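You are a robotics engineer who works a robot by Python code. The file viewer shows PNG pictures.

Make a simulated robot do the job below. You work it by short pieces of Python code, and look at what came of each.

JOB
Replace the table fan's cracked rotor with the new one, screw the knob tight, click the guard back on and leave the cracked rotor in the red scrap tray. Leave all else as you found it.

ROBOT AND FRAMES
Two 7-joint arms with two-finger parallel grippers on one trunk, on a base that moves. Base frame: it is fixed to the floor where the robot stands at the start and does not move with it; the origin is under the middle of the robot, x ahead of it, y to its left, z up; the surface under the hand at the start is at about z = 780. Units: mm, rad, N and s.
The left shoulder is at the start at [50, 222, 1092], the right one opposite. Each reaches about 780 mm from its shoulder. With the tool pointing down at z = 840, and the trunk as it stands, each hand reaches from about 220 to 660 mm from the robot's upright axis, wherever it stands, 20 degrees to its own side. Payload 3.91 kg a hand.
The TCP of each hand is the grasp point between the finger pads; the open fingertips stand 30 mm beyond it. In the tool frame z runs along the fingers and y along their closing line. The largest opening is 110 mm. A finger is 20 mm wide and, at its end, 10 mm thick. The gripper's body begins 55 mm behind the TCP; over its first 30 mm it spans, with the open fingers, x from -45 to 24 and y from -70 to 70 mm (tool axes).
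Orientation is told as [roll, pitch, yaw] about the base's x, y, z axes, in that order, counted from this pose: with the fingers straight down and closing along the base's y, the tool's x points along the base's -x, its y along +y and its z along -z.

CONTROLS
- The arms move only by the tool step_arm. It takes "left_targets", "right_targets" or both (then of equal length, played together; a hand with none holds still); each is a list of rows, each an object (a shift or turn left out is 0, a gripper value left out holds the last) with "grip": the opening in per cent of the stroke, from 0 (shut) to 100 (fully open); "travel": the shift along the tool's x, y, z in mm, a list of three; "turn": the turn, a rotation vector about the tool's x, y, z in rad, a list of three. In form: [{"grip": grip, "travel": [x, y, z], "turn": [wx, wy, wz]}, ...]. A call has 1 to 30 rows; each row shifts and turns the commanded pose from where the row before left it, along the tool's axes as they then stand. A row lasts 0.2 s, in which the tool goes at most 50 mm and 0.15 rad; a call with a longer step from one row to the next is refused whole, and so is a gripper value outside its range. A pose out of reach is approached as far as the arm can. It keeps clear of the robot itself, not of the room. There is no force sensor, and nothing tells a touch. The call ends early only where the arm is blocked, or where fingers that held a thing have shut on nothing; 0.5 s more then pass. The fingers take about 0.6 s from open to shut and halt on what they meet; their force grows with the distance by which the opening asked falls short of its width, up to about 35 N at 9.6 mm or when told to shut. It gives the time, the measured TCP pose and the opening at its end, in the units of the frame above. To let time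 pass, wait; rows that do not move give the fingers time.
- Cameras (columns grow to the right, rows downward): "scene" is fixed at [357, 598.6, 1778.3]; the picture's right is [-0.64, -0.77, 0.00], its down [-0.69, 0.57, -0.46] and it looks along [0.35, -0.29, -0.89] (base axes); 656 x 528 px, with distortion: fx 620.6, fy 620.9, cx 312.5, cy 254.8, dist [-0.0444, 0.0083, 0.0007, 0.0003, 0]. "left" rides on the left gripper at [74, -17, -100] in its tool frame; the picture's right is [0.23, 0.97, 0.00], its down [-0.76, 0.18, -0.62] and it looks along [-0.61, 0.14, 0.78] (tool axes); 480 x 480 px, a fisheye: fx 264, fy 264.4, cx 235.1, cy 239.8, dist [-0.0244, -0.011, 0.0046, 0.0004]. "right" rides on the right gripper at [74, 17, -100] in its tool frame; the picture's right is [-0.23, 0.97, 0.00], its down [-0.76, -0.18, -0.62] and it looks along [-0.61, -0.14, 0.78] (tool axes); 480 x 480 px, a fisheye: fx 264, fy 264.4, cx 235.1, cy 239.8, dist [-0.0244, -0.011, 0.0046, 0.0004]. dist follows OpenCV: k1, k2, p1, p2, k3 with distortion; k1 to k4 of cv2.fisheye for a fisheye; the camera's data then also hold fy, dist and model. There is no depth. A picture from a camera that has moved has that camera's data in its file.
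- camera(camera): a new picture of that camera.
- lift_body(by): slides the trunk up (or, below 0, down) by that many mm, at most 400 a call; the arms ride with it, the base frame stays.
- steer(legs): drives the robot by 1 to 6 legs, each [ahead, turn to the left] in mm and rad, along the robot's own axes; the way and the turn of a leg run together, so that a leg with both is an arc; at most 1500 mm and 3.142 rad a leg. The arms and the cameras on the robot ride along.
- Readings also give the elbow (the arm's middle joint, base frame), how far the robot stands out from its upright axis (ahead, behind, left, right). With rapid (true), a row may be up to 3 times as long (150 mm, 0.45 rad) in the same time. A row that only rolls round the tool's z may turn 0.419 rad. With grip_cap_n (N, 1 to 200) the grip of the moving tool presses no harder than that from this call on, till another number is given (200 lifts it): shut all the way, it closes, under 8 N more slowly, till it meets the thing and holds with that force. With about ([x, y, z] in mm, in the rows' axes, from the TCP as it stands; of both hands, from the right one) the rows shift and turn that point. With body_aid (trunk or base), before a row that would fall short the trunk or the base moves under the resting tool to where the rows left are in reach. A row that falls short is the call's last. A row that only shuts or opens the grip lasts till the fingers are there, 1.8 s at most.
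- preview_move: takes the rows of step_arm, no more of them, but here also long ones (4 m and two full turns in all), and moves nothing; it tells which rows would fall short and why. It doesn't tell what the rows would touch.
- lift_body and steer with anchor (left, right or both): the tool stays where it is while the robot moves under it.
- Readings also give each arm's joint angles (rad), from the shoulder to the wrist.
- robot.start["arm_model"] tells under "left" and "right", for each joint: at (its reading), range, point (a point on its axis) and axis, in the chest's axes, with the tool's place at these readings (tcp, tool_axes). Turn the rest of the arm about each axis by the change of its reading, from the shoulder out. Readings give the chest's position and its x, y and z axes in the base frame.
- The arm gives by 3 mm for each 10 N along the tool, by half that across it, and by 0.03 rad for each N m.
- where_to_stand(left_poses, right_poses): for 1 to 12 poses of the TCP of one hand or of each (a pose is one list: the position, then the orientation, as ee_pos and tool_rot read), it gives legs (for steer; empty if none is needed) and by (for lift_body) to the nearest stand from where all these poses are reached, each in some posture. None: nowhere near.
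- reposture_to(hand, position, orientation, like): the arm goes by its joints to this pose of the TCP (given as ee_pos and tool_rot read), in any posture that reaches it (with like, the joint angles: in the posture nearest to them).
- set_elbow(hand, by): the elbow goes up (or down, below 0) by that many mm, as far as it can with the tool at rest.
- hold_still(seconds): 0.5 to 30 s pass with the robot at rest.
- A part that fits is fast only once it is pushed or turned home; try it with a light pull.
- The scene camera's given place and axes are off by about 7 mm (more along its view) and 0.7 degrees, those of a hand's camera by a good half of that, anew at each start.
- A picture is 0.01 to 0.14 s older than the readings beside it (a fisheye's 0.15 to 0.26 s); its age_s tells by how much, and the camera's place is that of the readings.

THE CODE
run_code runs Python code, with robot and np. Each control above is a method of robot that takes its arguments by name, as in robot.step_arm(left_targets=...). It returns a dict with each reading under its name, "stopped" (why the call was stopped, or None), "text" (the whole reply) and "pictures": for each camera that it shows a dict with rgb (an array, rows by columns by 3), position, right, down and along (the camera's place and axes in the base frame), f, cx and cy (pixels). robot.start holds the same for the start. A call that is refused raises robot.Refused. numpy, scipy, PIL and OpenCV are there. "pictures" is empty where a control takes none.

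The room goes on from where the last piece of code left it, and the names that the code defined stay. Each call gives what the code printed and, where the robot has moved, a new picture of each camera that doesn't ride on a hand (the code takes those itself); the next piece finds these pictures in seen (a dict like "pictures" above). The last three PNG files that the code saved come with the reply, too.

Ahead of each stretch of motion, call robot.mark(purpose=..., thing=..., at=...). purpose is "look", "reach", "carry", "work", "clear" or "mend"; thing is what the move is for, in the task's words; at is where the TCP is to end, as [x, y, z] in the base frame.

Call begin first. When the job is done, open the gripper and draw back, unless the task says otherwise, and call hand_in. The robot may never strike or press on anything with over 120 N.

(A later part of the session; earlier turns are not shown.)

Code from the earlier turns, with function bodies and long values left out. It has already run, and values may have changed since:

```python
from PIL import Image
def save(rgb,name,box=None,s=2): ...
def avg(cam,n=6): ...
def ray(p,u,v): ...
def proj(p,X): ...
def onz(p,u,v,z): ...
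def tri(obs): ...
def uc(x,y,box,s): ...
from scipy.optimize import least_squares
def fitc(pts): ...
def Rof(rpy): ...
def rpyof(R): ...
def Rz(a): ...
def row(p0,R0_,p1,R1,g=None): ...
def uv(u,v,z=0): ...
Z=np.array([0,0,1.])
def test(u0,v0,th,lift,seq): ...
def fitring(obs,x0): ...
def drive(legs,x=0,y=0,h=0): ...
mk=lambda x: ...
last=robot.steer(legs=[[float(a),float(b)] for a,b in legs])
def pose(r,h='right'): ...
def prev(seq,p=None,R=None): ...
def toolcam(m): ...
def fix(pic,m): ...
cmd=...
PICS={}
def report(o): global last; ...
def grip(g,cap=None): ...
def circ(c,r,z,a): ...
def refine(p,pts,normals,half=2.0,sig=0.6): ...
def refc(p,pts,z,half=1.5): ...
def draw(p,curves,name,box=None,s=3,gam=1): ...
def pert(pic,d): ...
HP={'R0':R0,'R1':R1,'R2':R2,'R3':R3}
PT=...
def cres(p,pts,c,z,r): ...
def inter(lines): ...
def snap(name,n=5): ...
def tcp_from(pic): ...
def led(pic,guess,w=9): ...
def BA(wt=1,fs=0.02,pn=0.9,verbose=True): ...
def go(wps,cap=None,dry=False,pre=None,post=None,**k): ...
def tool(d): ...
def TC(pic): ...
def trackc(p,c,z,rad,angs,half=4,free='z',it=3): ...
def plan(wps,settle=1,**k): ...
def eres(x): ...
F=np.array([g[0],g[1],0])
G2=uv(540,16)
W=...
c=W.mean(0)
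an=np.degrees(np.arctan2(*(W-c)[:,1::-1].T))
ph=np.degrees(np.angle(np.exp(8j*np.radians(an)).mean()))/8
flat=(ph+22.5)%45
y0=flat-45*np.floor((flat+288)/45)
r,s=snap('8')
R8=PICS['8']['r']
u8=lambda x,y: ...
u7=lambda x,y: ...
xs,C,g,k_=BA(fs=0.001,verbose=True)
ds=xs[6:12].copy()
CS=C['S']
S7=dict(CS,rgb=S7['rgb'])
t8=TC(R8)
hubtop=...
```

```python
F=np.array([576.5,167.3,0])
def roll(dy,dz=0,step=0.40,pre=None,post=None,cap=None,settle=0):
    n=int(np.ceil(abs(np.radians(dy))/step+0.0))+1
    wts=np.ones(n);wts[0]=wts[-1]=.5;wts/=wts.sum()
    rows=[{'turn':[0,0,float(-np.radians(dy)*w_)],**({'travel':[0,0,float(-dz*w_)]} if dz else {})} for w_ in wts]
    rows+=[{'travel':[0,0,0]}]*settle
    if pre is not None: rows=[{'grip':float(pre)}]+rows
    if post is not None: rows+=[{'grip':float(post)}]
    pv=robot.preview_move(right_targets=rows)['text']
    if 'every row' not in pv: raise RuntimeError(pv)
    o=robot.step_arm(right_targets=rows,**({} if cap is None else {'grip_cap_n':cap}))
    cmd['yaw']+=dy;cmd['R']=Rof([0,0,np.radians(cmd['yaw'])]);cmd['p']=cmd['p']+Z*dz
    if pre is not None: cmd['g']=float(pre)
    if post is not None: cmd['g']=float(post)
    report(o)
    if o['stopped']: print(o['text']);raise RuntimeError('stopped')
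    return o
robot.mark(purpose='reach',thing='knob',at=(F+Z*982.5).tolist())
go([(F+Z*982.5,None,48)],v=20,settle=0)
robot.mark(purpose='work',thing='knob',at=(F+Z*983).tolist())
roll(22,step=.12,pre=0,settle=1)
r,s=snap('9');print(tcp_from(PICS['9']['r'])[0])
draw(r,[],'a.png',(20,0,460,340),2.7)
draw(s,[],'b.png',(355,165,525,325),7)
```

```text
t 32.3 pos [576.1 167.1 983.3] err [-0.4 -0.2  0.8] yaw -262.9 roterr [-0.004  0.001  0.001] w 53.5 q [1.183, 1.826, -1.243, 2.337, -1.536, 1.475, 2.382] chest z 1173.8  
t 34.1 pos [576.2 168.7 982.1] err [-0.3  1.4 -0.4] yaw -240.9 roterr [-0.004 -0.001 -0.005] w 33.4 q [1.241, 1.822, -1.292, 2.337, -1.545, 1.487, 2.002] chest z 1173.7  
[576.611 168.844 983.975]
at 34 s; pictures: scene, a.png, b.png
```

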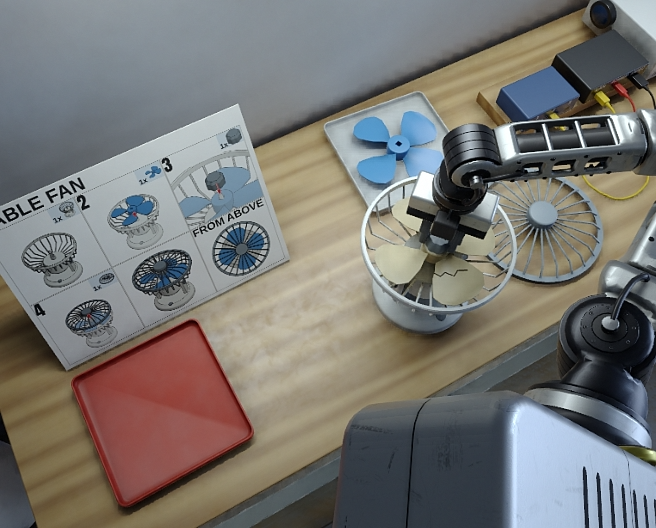

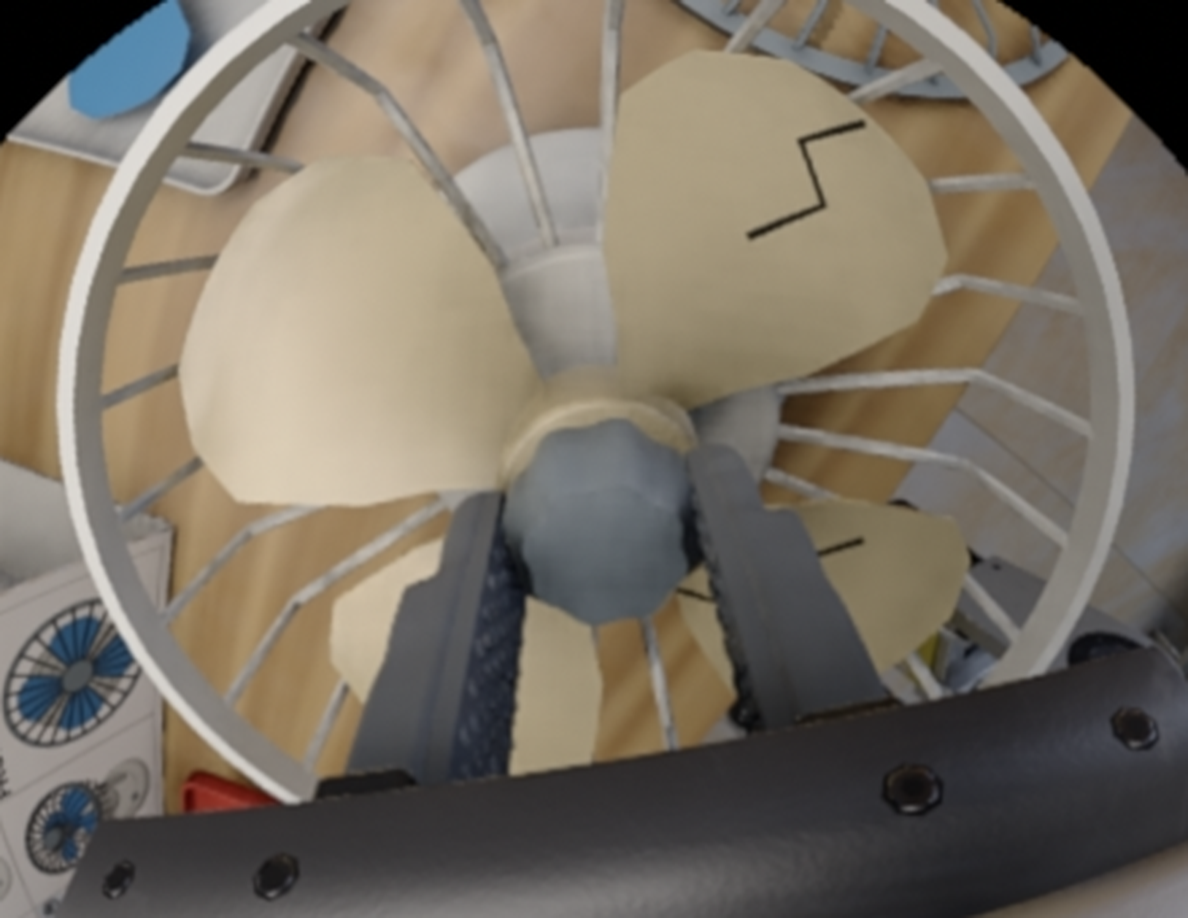

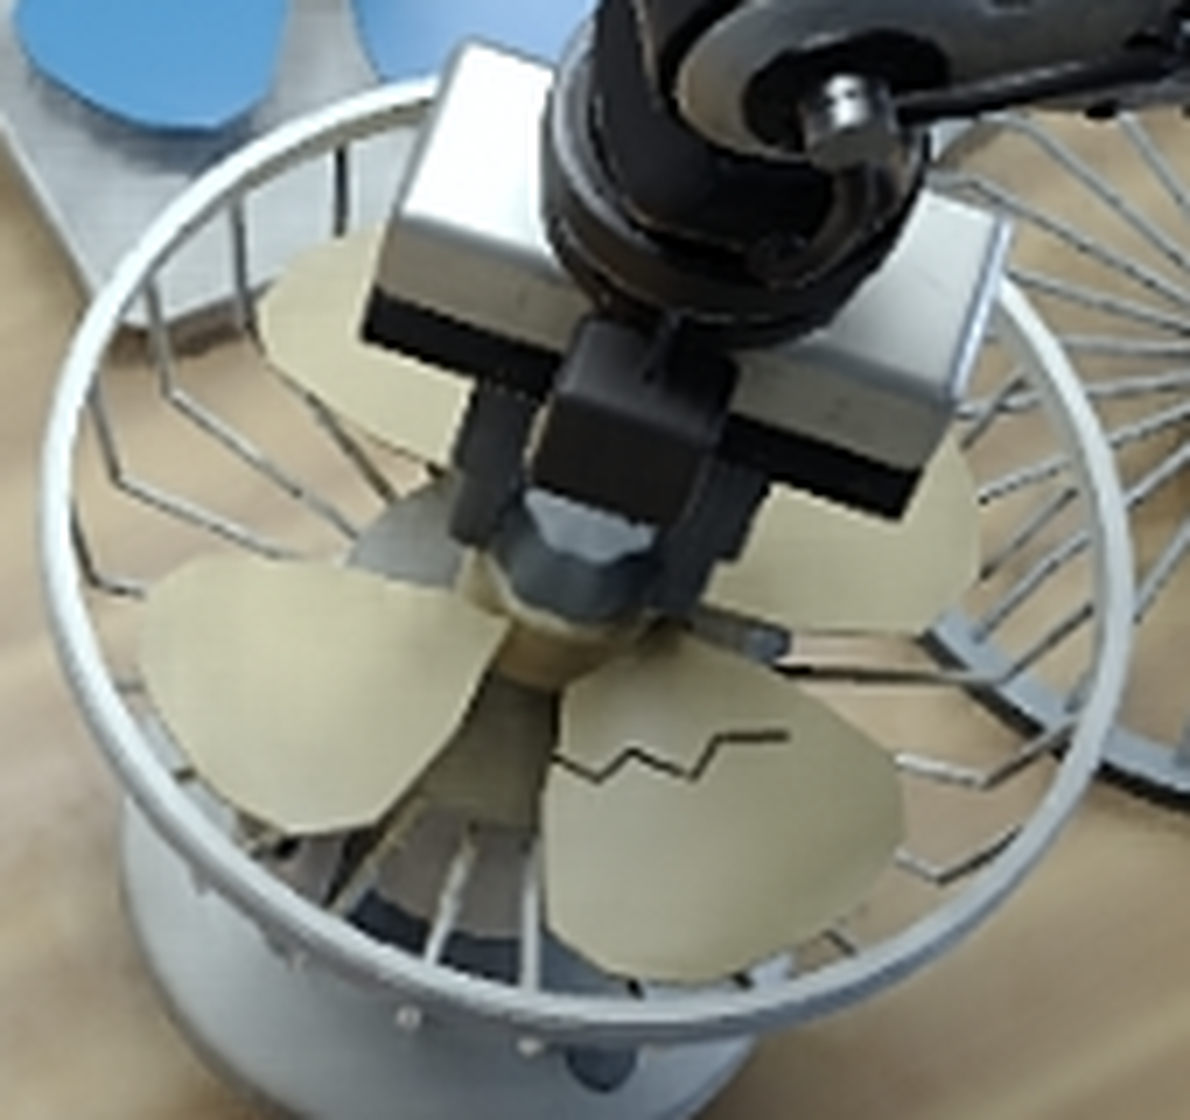

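```python
robot.mark(purpose='work',thing='knob',at=(F+Z*984).tolist())
try:
    roll(274,dz=1.5,settle=2)
except (robot.Refused,RuntimeError) as e:
    print('E',e)
r,s=snap('10');print(tcp_from(PICS['10']['r'])[0])
draw(r,[],'a.png',(20,0,460,340),2.7)
def side(pics,box,s,name,gam=1):
    ims=[np.array(Image.fromarray((255*(p['rgb']/255.)**gam).astype(np.uint8)).crop(box).resize((int((box[2]-box[0])*s),int((box[3]-box[1])*s)),Image.LANCZOS)) for p in pics]
    Image.fromarray(np.hstack(ims)).save(name)
side([PICS['9']['r'],r],(180,125,310,250),6,'b.png',.7)
RB=np.r_[np.arange(-100,-30,3.),np.arange(30,90,3.)]
for k in ('9','10'): print(trackc(TC(PICS[k]['r']),(0,0),22,116,RB,6))
```

```text
t 37.2 pos [577.6 166.9 983.1] err [ 1.1 -0.4 -0.9] yaw 33.1 roterr [ 0.001  0.002 -0.001] w 33.4 q [1.271, 1.82, -1.312, 2.332, -1.538, 1.496, -2.791] chest z 1173.6  
[578.426 168.05  985.223]
[ -0.627  -0.048  21.878 116.     41.      0.122]
[ -0.589  -0.336  22.736 116.     41.      0.119]
at 37 s; pictures: scene, a.png, b.png
```

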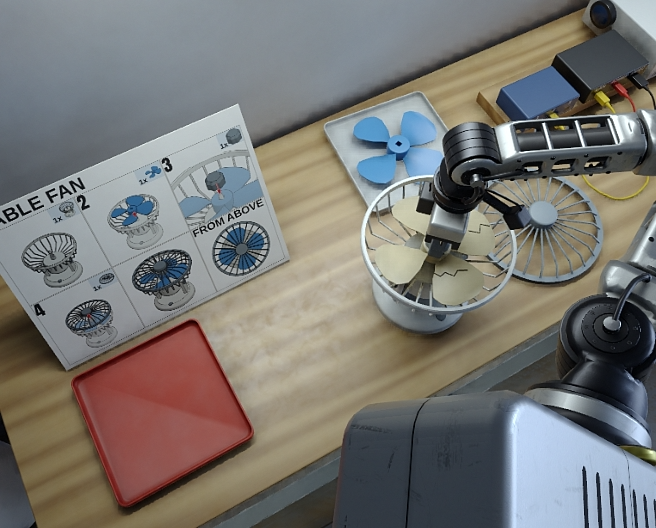

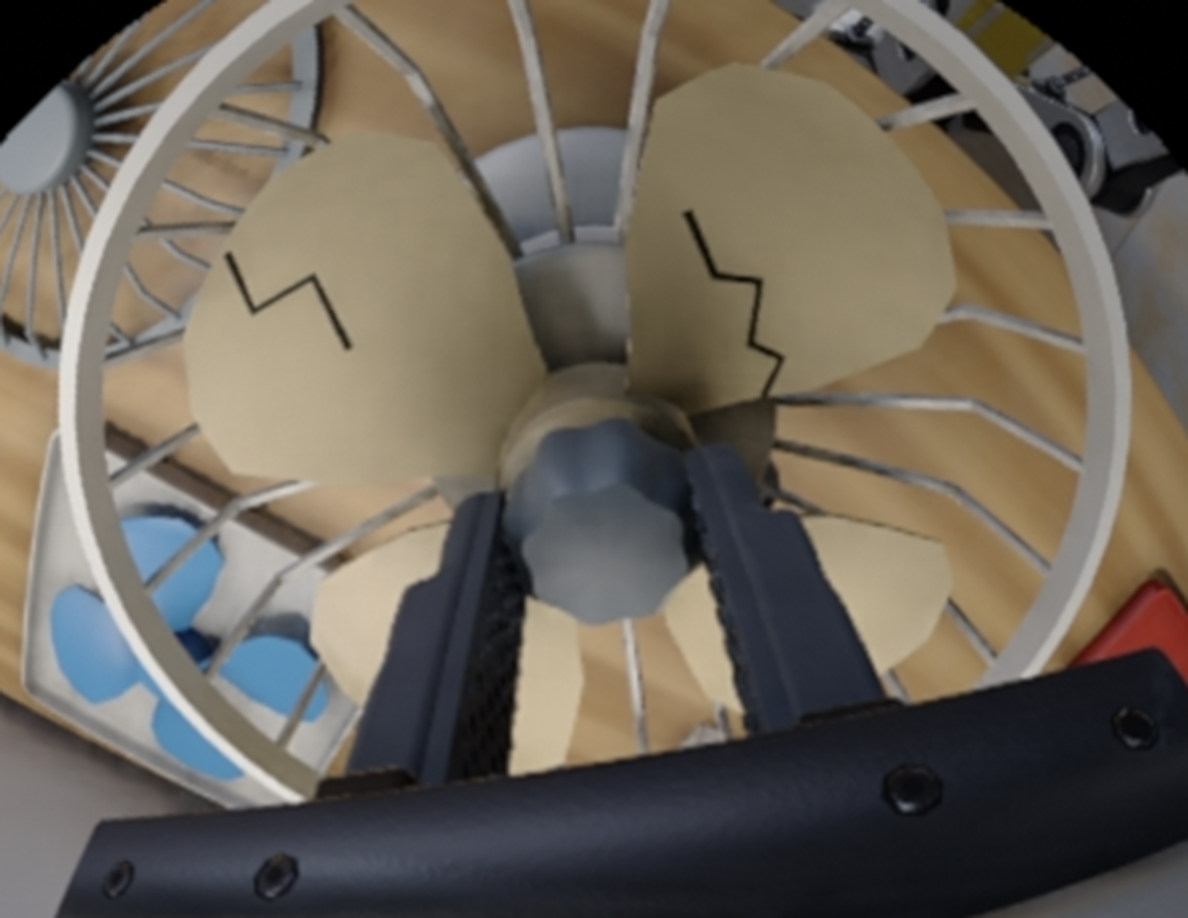

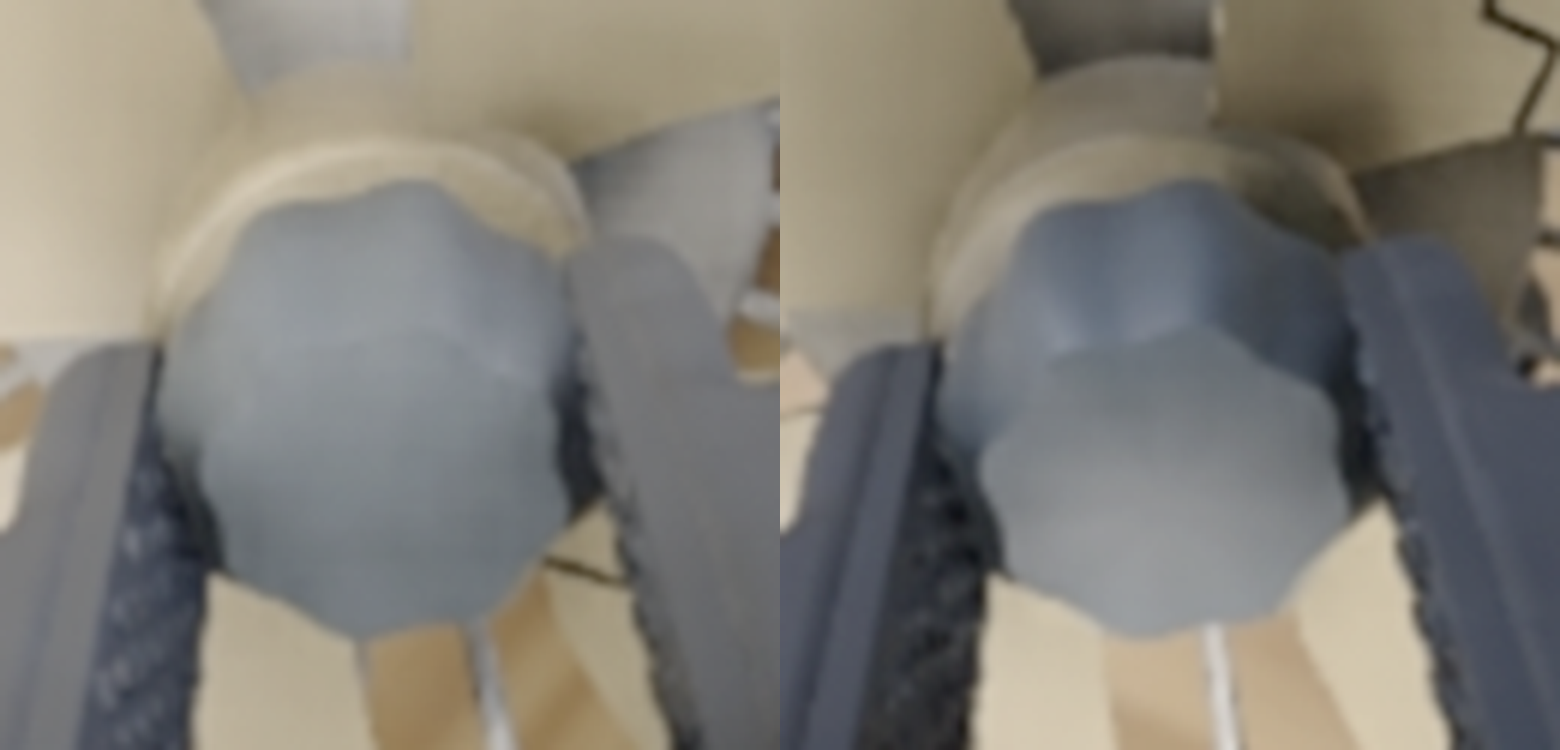

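```python
robot.mark(purpose='work',thing='knob',at=(F+Z*987).tolist())
go([(F+Z*987,None,None)],v=3,ease=(.5,.5))
r,s=snap('11');print(trackc(TC(r),(0,0),24,116,RB,6))
side([PICS['10']['r'],r],(180,125,310,250),6,'b.png',.7)
```

```text
t 37.9 pos [577.2 166.5 983.3] err [ 0.7 -0.8 -3.7] yaw 33.1 roterr [0.005 0.003 0.002] w 33.4 q [1.271, 1.824, -1.309, 2.334, -1.534, 1.496, -2.794] chest z 1171.6  
[ -0.64   -0.387  22.74  116.     41.      0.131]
at 38 s; pictures: scene, b.png
```

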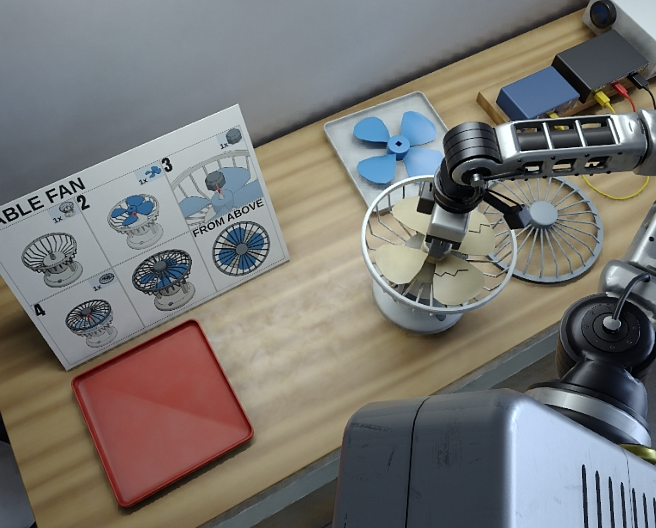

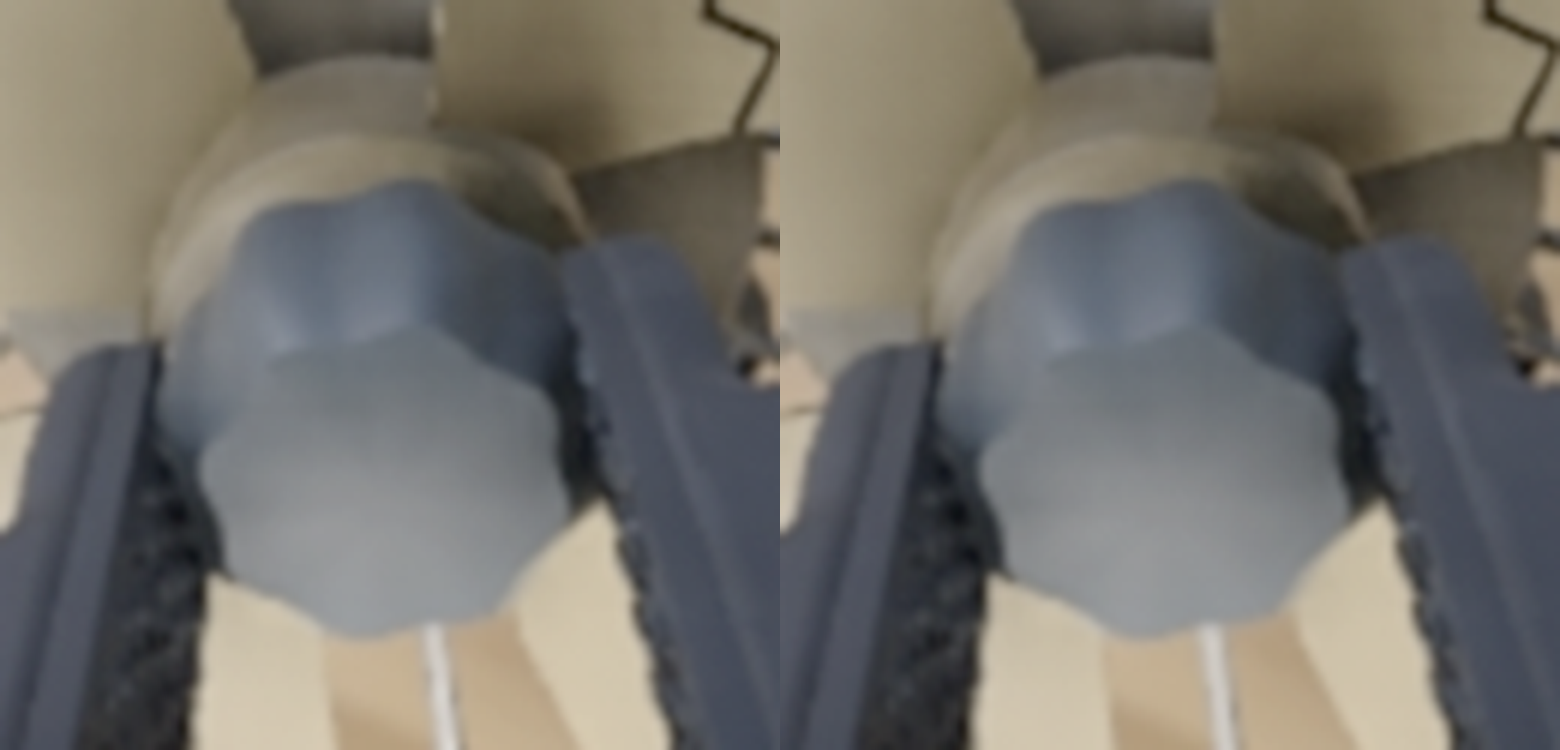

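```python
robot.mark(purpose='work',thing='knob',at=(F+Z*986).tolist())
roll(-315,dz=-3.7,pre=45,step=.41)
roll(315,dz=3.3,pre=0,step=.41,settle=1)
r,s=snap('12');print(trackc(TC(r),(0,0),24,116,RB,6))
side([PICS['10']['r'],r],(180,125,310,250),6,'b.png',.7)
```

```text
t 41.8 pos [576.7 166.6 983. ] err [ 0.2 -0.7 -0.3] yaw -281.9 roterr [-0.001 -0.001 -0.003] w 49.2 q [1.182, 1.829, -1.236, 2.334, -1.531, 1.471, 2.709] chest z 1171.2  
t 45.6 pos [576.2 166.7 984.1] err [-0.3 -0.6 -2.5] yaw 33.1 roterr [0.001 0.001 0.004] w 33.5 q [1.243, 1.827, -1.281, 2.337, -1.531, 1.494, -2.793] chest z 1171.6  
[ -1.282  -0.133  23.986 116.     41.      0.107]
at 46 s; pictures: scene, b.png
```

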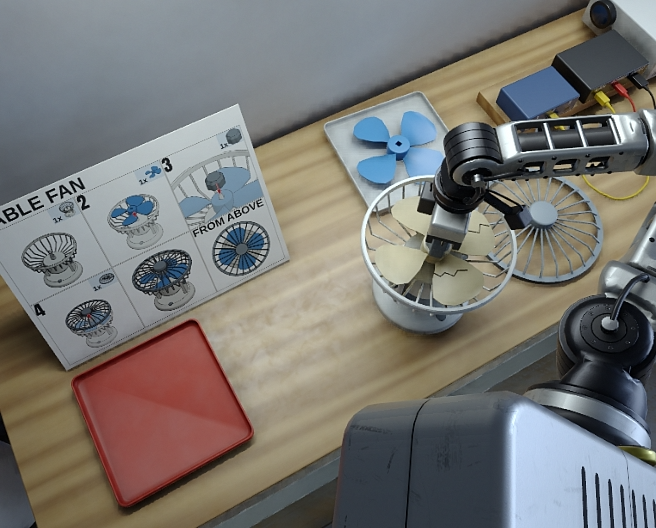

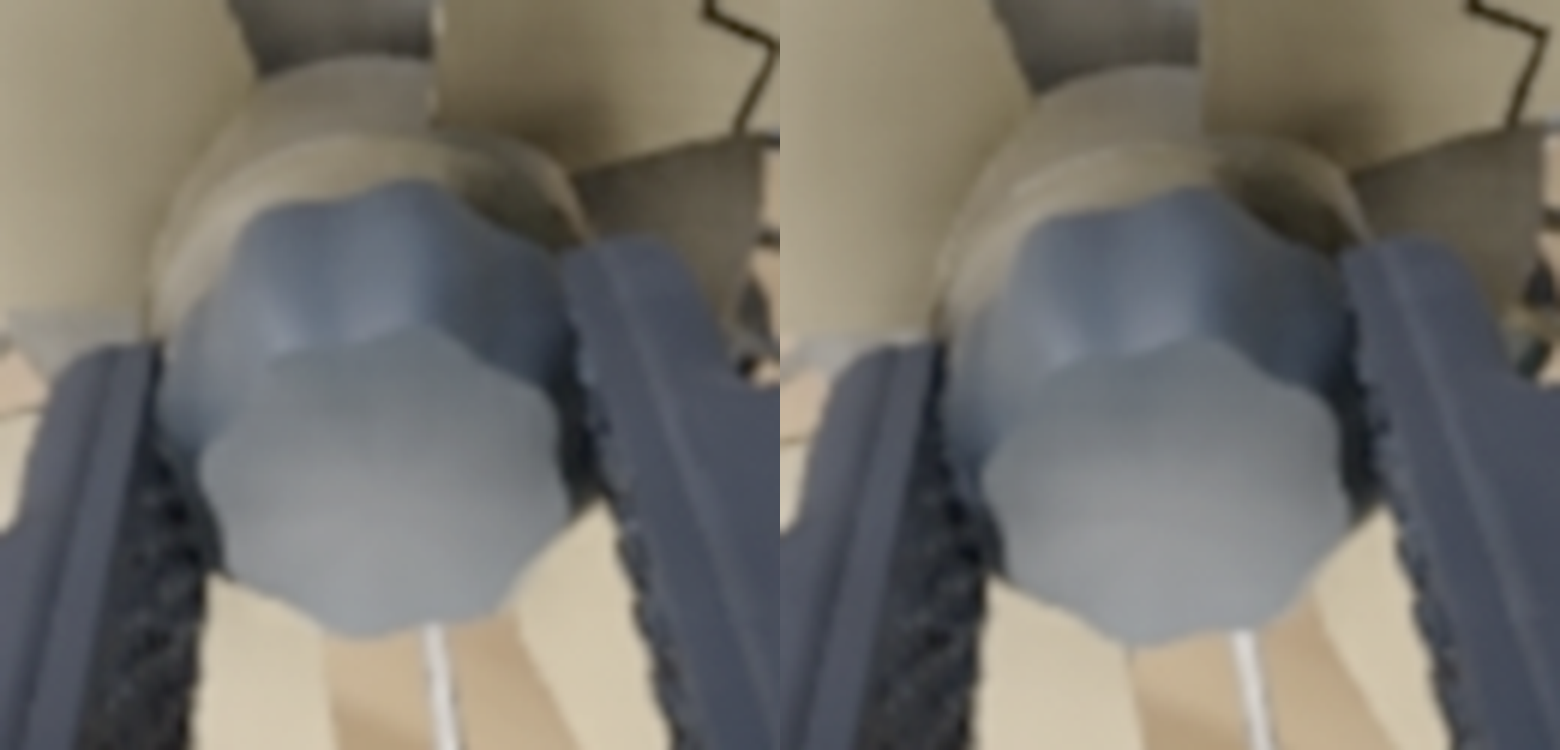

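```python
robot.mark(purpose='work',thing='knob',at=(F+Z*988).tolist())
roll(-315,dz=-2.2,pre=45,step=.41)
roll(315,dz=3.8,pre=0,step=.41,settle=1)
r,s=snap('13');print(trackc(TC(r),(0,0),26,116,RB,6))
side([PICS['12']['r'],r],(180,125,310,250),6,'b.png',.7)
```

```text
t 49.4 pos [576.9 166.1 982.3] err [ 0.4 -1.2 -2.1] yaw -281.9 roterr [ 0.001 -0.002 -0.003] w 49.6 q [1.176, 1.827, -1.236, 2.334, -1.534, 1.466, 2.714] chest z 1173.0  
t 53.2 pos [576.1 166.3 982.1] err [-0.4 -1.  -6.1] yaw 33.1 roterr [ 0.002 -0.001  0.001] w 33.3 q [1.239, 1.827, -1.281, 2.337, -1.534, 1.489, -2.791] chest z 1172.5  
[ -1.327   2.299  25.756 116.     35.      0.299]
at 53 s; pictures: scene, b.png
```

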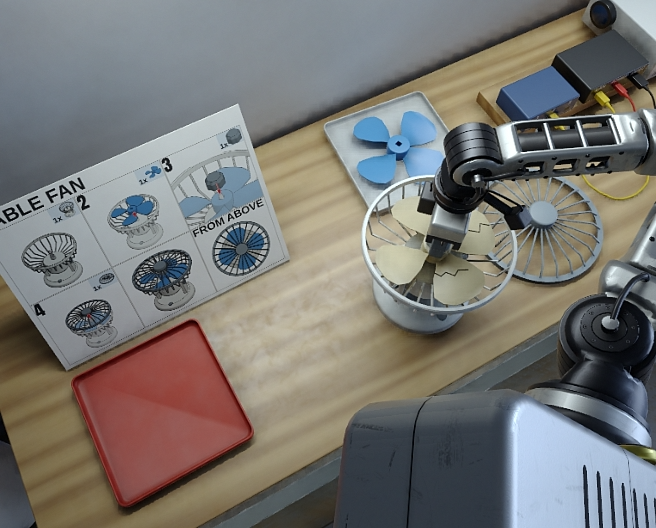

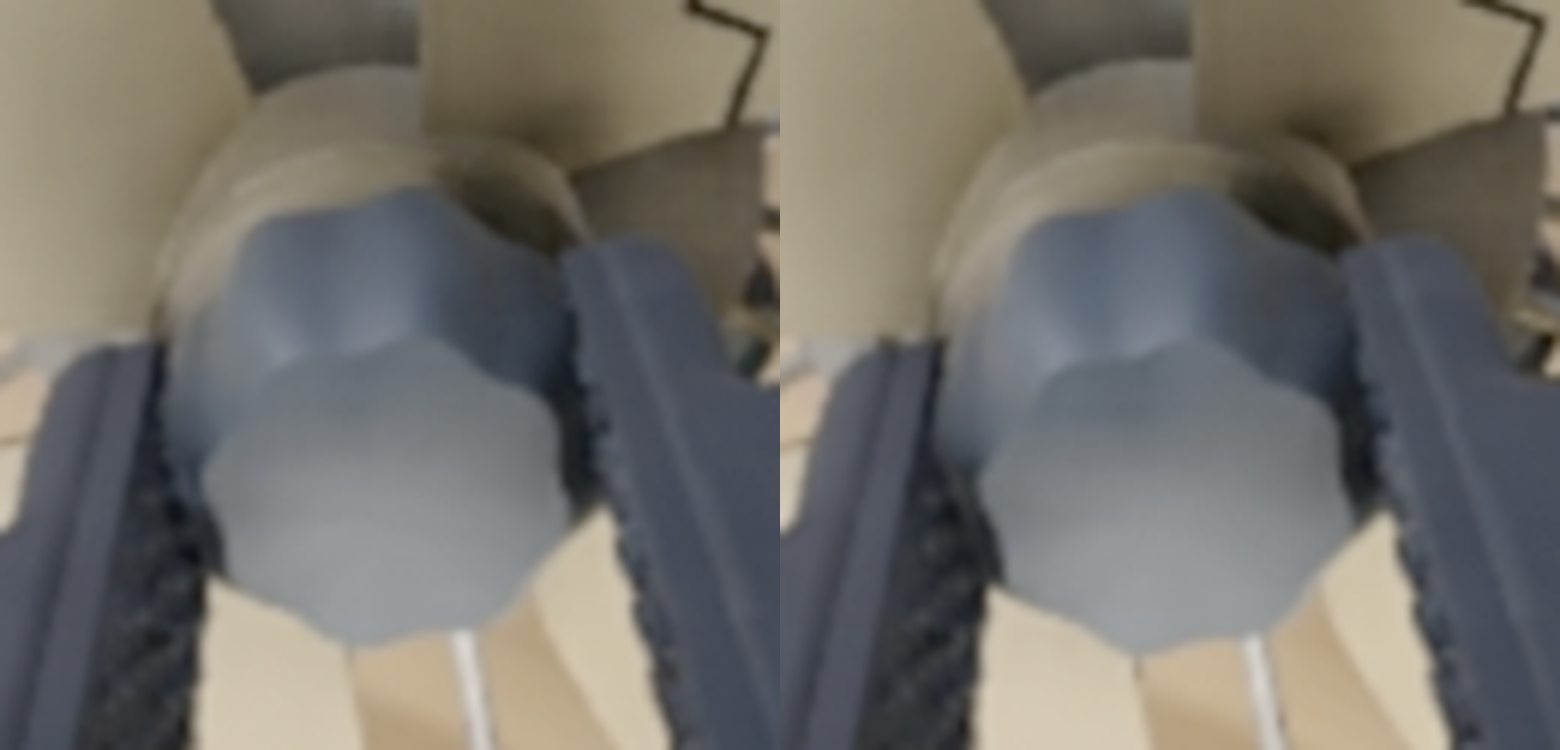

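```python
for k in ('9','10','11','12','13'):
    print(k,trackc(TC(PICS[k]['r']),(-1,0),22.5,116,RB,4),tcp_from(PICS[k]['r'])[0],PICS[k]['read'][0])
print(last['text'])
side([PICS['10']['s'],PICS['12']['s'],PICS['13']['s']],(400,190,480,290),6,'a.png',.7)
```

```text
9 [ -0.589  -0.056  21.889 116.     41.      0.12 ] [576.611 168.844 983.975] [576.2 168.7 982.1]
10 [ -0.576  -0.34   22.739 116.     41.      0.111] [578.426 168.05  985.223] [577.6 166.9 983.1]
11 [ -0.645  -0.392  22.738 116.     41.      0.104] [577.637 168.364 985.512] [577.2 166.5 983.3]
12 [ -1.275  -0.141  23.987 116.     41.      0.102] [575.918 169.529 985.083] [576.2 166.7 984.1]
13 [ -0.448  -0.12   23.188 116.     40.      0.101] [576.586 168.506 984.378] [576.1 166.3 982.1]
t: 53.2
left_ee_pos: [417.3, 850.3, 1076.3]
left_tool_rot: [0.002, -0.001, 0.411]
left_grip_width: 110.2
left_joint angles: [-0.51, 2.169, 0.569, 1.979, 2.04, -1.354, 0.67]
left_elbow: [136.6, 908.1, 1318.2]
right_ee_pos: [576.1, 166.3, 982.1]
right_tool_rot: [0.001, -0.002, 0.579]
right_grip_width: 33.3
right_joint angles: [1.239, 1.827, -1.281, 2.337, -1.534, 1.489, -2.791]
right_elbow: [388.9, -52.2, 1196.8]
right joints allow a turn about the tool's z of: [5.76, -0.175]
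trunk travel left (down, up): [-415.0, 68.0]
robot x, y, heading: [182.9, 419.6, 0.408]
stands out: [432.0, 293.0, 536.0, 579.0]
chest position: [184.4, 421.0, 1172.5]
chest axes: [[0.9172, 0.3983, -0.0003], [-0.3983, 0.9172, 0.0007], [0.0005, -0.0005, 1.0]]
at 53 s; pictures: a.png
```

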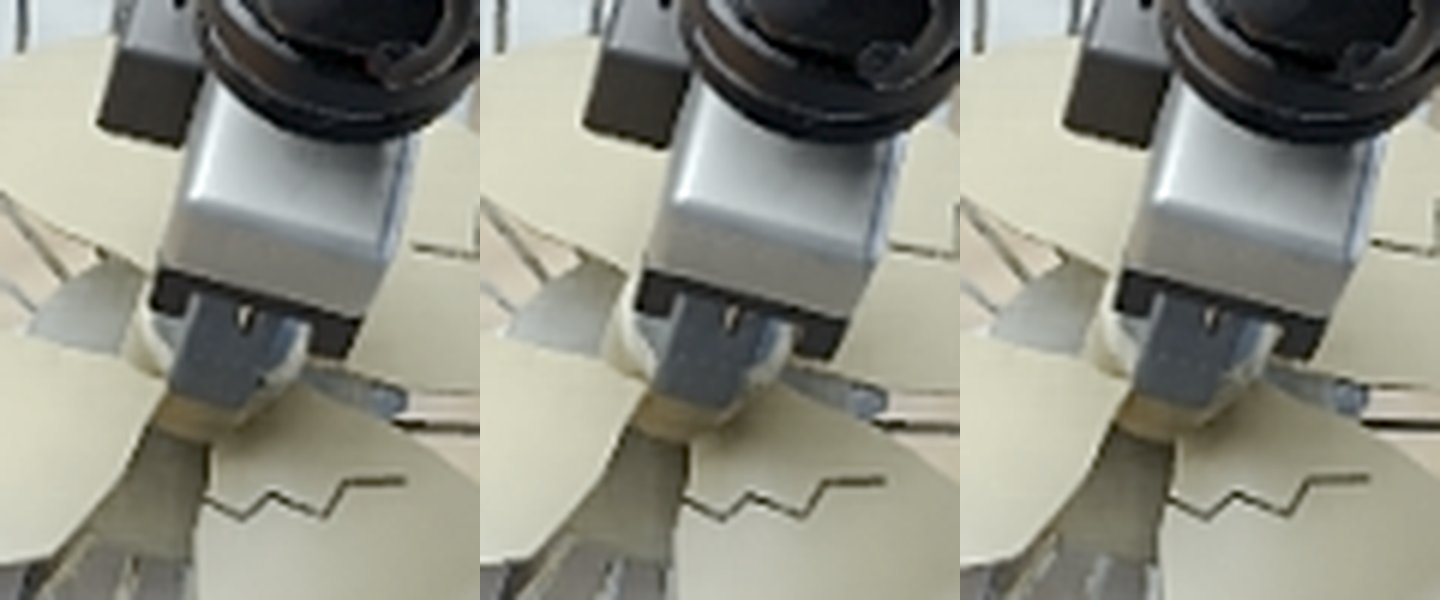

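```python
robot.mark(purpose='work',thing='knob',at=(F+Z*989).tolist())
o=grip(45);zz=o['right_ee_pos'][2]
o=roll(-315,dz=float(np.clip(985-zz,-3.5,2)),step=.41)
roll(315,dz=3.8,pre=0,step=.41,settle=2)
r,s=snap('14');print(trackc(TC(r),(-1,0),last['right_ee_pos'][2]-961.5,116,RB,4))
side([PICS['13']['r'],r],(180,125,310,250),6,'b.png',.7)
side([PICS['7']['s'],s],(355,165,525,340),4.5,'a.png')
```

```text
t 53.9 pos [576.5 167.4 987.5] err [ 0.   0.1 -0.7] yaw 33.1 roterr [ 0.002 -0.001  0.001] w 49.1 q [1.244, 1.826, -1.271, 2.334, -1.524, 1.501, -2.793] chest z 1172.7  
t 57.3 pos [576.  167.1 984.7] err [-0.5 -0.2 -1. ] yaw -281.9 roterr [ 0.002 -0.001 -0.005] w 49.1 q [1.176, 1.829, -1.223, 2.334, -1.524, 1.475, 2.71] chest z 1170.7  
t 61.2 pos [576.3 166.5 984.4] err [-0.2 -0.8 -5.1] yaw 33.1 roterr [ 0.002 -0.003  0.   ] w 33.3 q [1.22, 1.827, -1.262, 2.335, -1.529, 1.487, -2.791] chest z 1173.6  
[  0.143  -0.157  24.586 116.     41.      0.108]
at 61 s; pictures: scene, b.png, a.png
```

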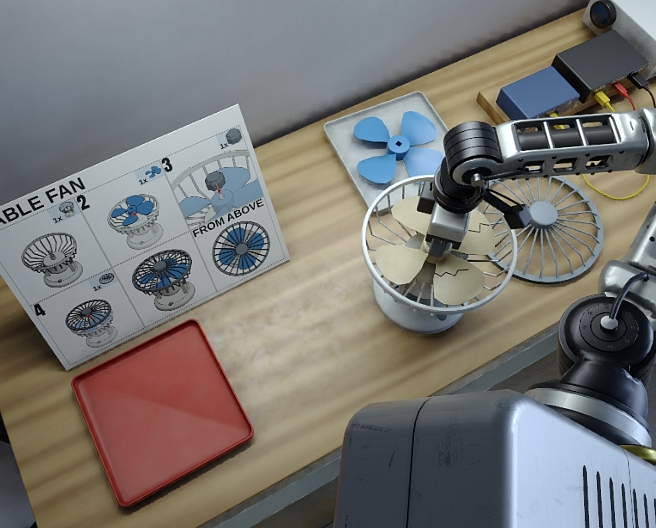

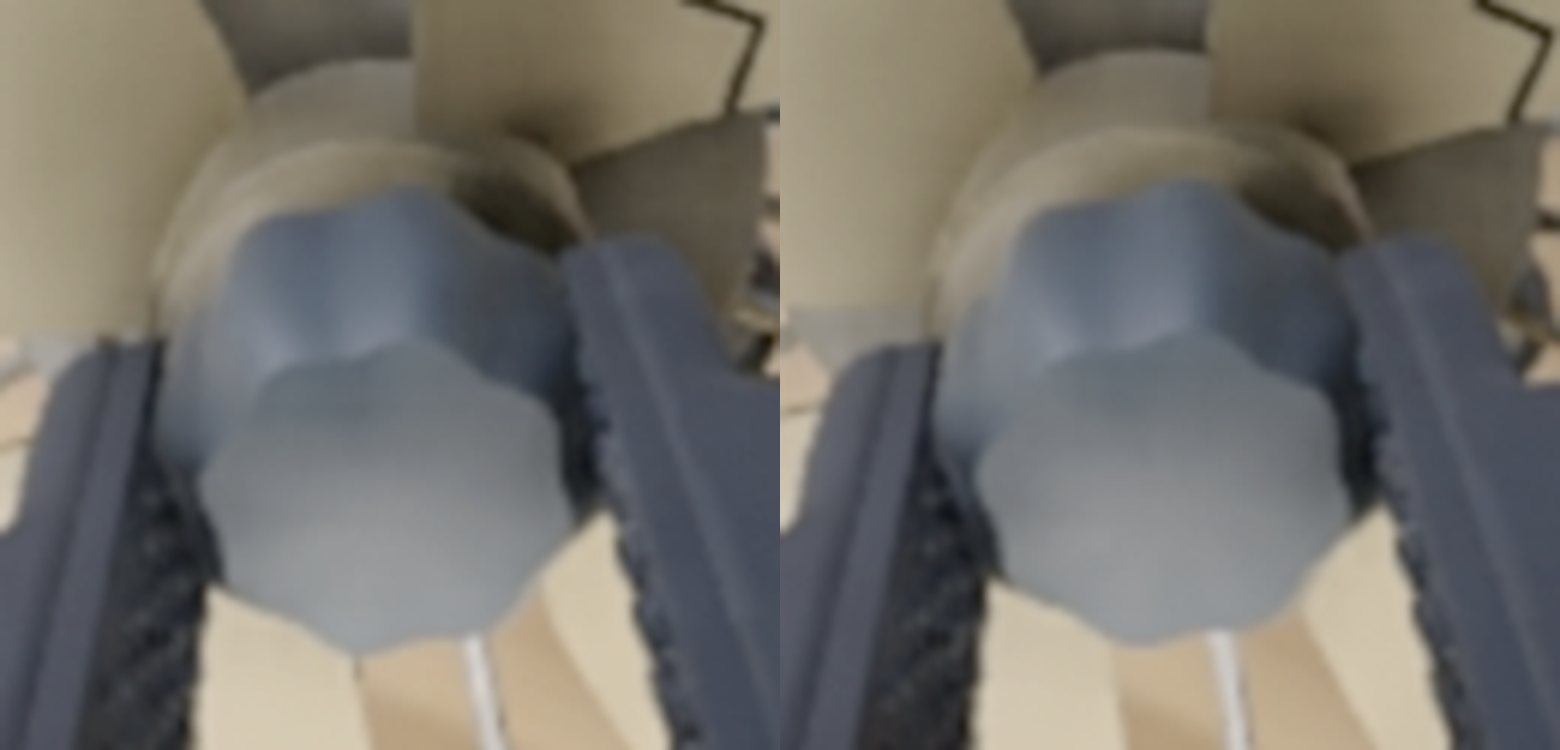

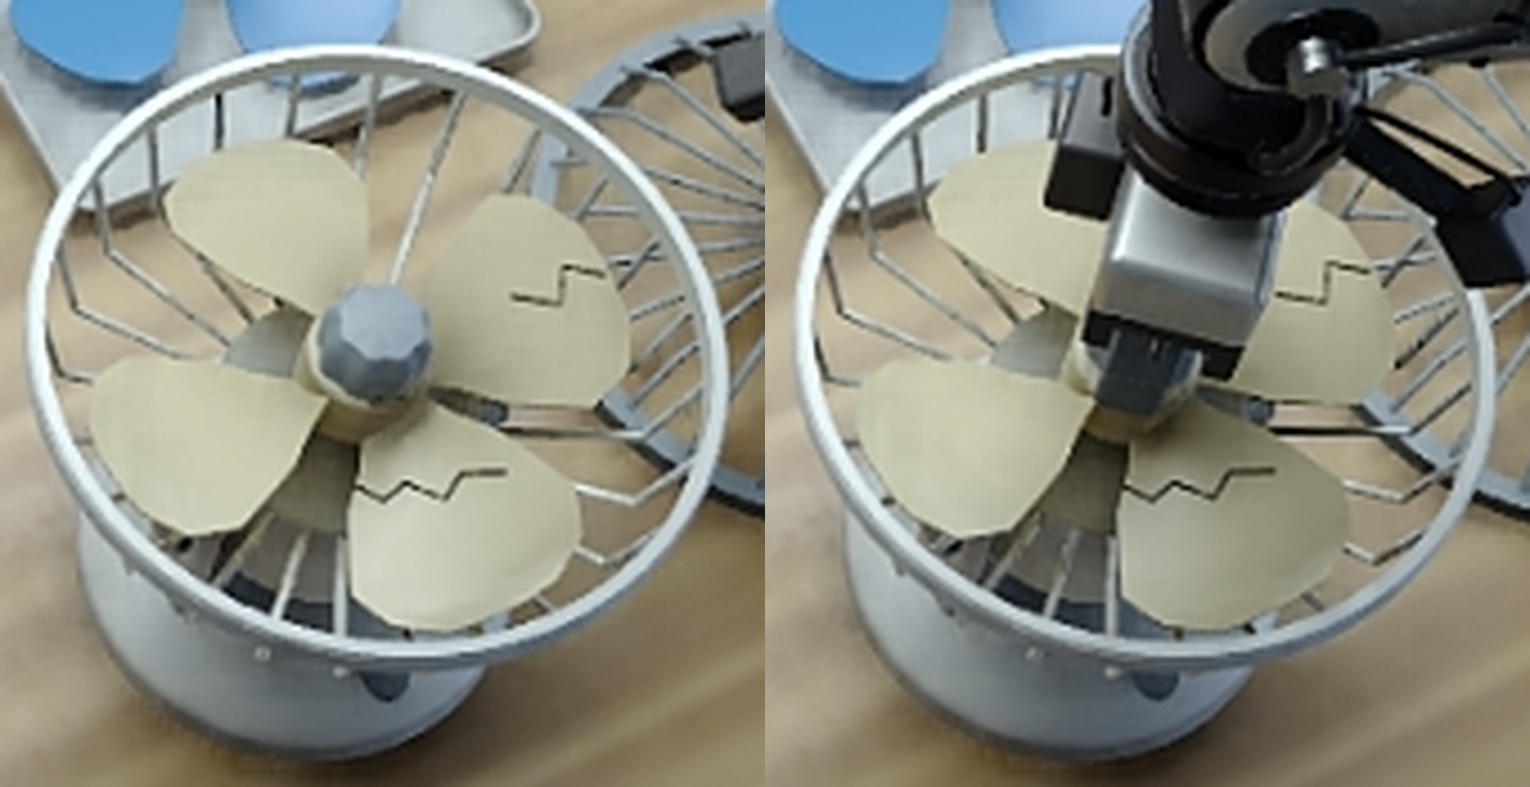

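```python
def knobz(k,zg=23):
    t=TC(PICS[k]['r']);x=trackc(t,(-.6,0),zg,116,RB,4)
    pts=refine(t,[(u,229.5) for u in np.arange(238,264,2.)],[np.array([0,1.])]*13,5)
    f=lambda z:np.median([np.linalg.norm(onz(t,u,v,z[0])[:2]-x[:2]) for u,v in pts])-14.4
    z=least_squares(f,[15.]).x[0]
    return x[:3],x[2]-z
for k in ('9','10','11','12','13','14'): print(k,knobz(k,24 if k=='14' else 22.5))
```

```text
9 (array([-0.589, -0.052, 21.887]), np.float64(7.324379118698223))
10 (array([-0.589, -0.341, 22.727]), np.float64(8.098338972604983))
11 (array([-0.642, -0.393, 22.737]), np.float64(8.051406329881509))
12 (array([-1.271, -0.138, 23.992]), np.float64(9.509072374689062))
13 (array([-0.445, -0.123, 23.201]), np.float64(10.88204853256742))
14 (array([ 0.144, -0.154, 24.589]), np.float64(11.97951072537192))
at 61 s; pictures: none, as the robot has not moved
```

```python
robot.mark(purpose='work',thing='knob',at=(F+Z*990).tolist())
roll(-315,dz=-2.3,pre=45,step=.41)
roll(315,dz=2.8,pre=0,step=.41,settle=2)
r,s=snap('15');print(knobz('15',last['right_ee_pos'][2]-961))
side([PICS['14']['r'],r],(180,125,310,250),6,'b.png',.7)
```

```text
t 65.1 pos [576.  167.3 985.3] err [-0.5  0.  -1.9] yaw -281.9 roterr [-0.001  0.001 -0.006] w 49.2 q [1.201, 1.827, -1.241, 2.335, -1.524, 1.489, 2.716] chest z 1171.0  
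t 69.0 pos [577.  166.7 987.8] err [ 0.5 -0.6 -2.2] yaw 33.1 roterr [ 0.001 -0.     0.003] w 33.7 q [1.227, 1.827, -1.255, 2.332, -1.518, 1.496, -2.796] chest z 1171.4  
(array([ 0.014, -0.268, 27.364]), np.float64(14.35830063920487))
at 69 s; pictures: scene, b.png
```

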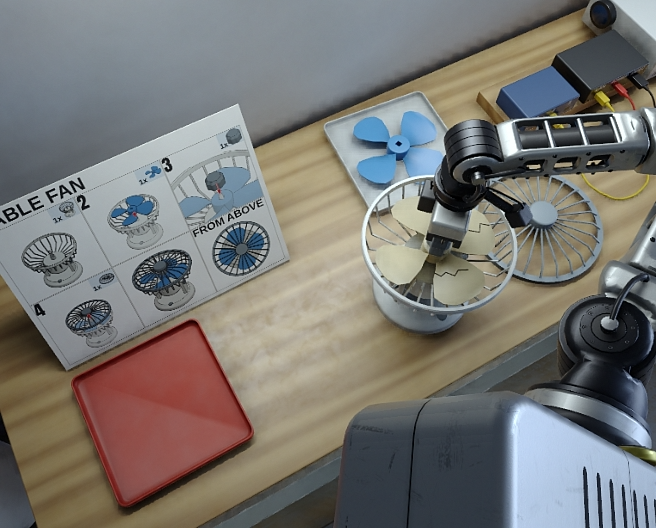

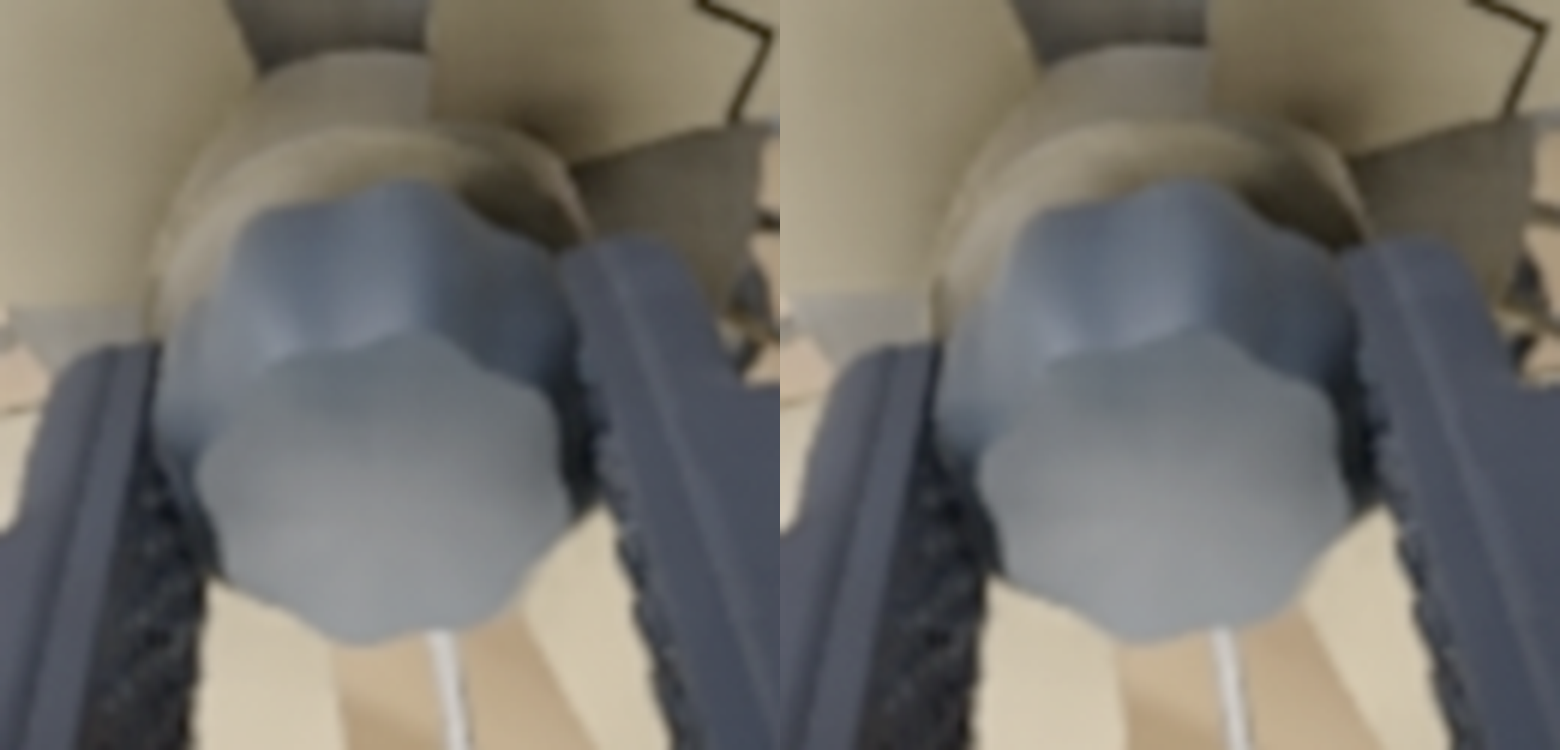

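```python
K=uv(500,500)
robot.mark(purpose='carry',thing='knob',at=(K+Z*815).tolist())
go([(F+Z*994,None,None)],v=3,ease=(.5,.5))
r,s=snap('16');x,h=knobz('16',last['right_ee_pos'][2]-961);print(x,h,K)
side([PICS['15']['r'],r],(180,125,310,250),6,'b.png',.7)
```

```text
t 69.7 pos [575.1 166.  991.2] err [-1.4 -1.3 -2.8] yaw 33.1 roterr [0.003 0.001 0.   ] w 33.7 q [1.232, 1.833, -1.243, 2.334, -1.506, 1.51, -2.798] chest z 1171.4  
[-0.631 -0.029 30.446] 16.470428003517135 [585.527 396.432   0.   ]
at 70 s; pictures: scene, b.png
```

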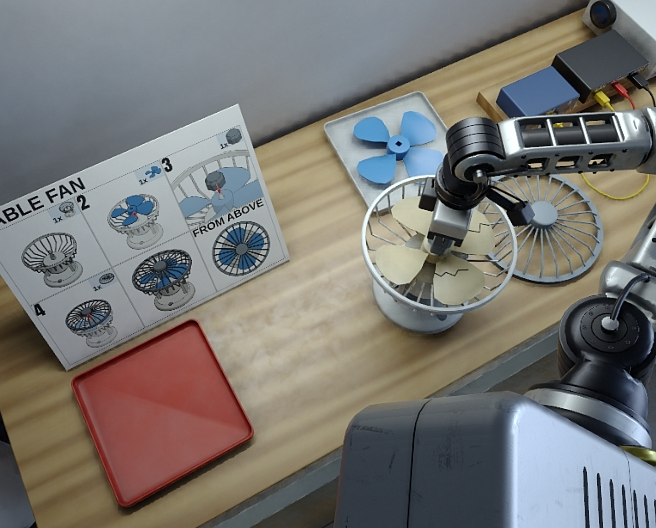

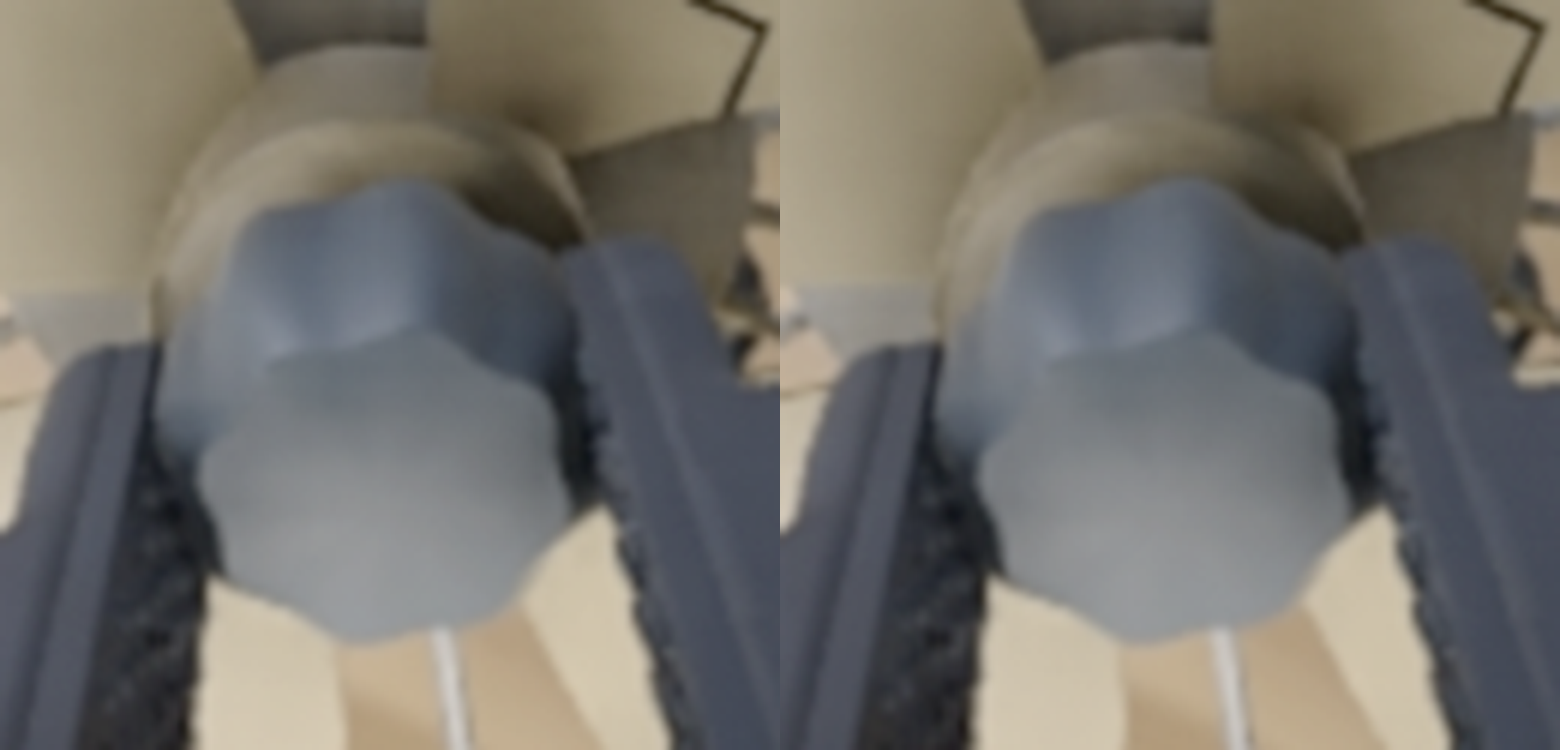

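```python
cmd['p']=cmd['p']+np.array([-0.3,-0.4,-2.0])
K=uv(520,530)
robot.mark(purpose='carry',thing='knob',at=(K+Z*814).tolist())
go([(np.r_[cmd['p'][:2],1045],None,None),(K+Z*1045,20,None),(K+Z*814,10,None)],v=40,blend=[28,75],ease=(3,5))
r,s=snap('17',8);print(tcp_from(PICS['17']['r'])[0])
side([PICS['16']['r'],r],(180,125,310,250),6,'b.png',.7)
draw(s,[],'a.png',(355,165,525,325),7)
```

```text
t 73.6 pos [611.  423.4 812.6] err [ 0.161  1.292 -1.4  ] yaw 10.0 roterr [ 0.001  0.006 -0.002] w 33.7 q [1.063, 0.764, -1.51, 1.845, -2.0, 1.393, -1.798] chest z 1173.1  
[611.607 423.565 814.442]
at 74 s; pictures: scene, b.png, a.png
```

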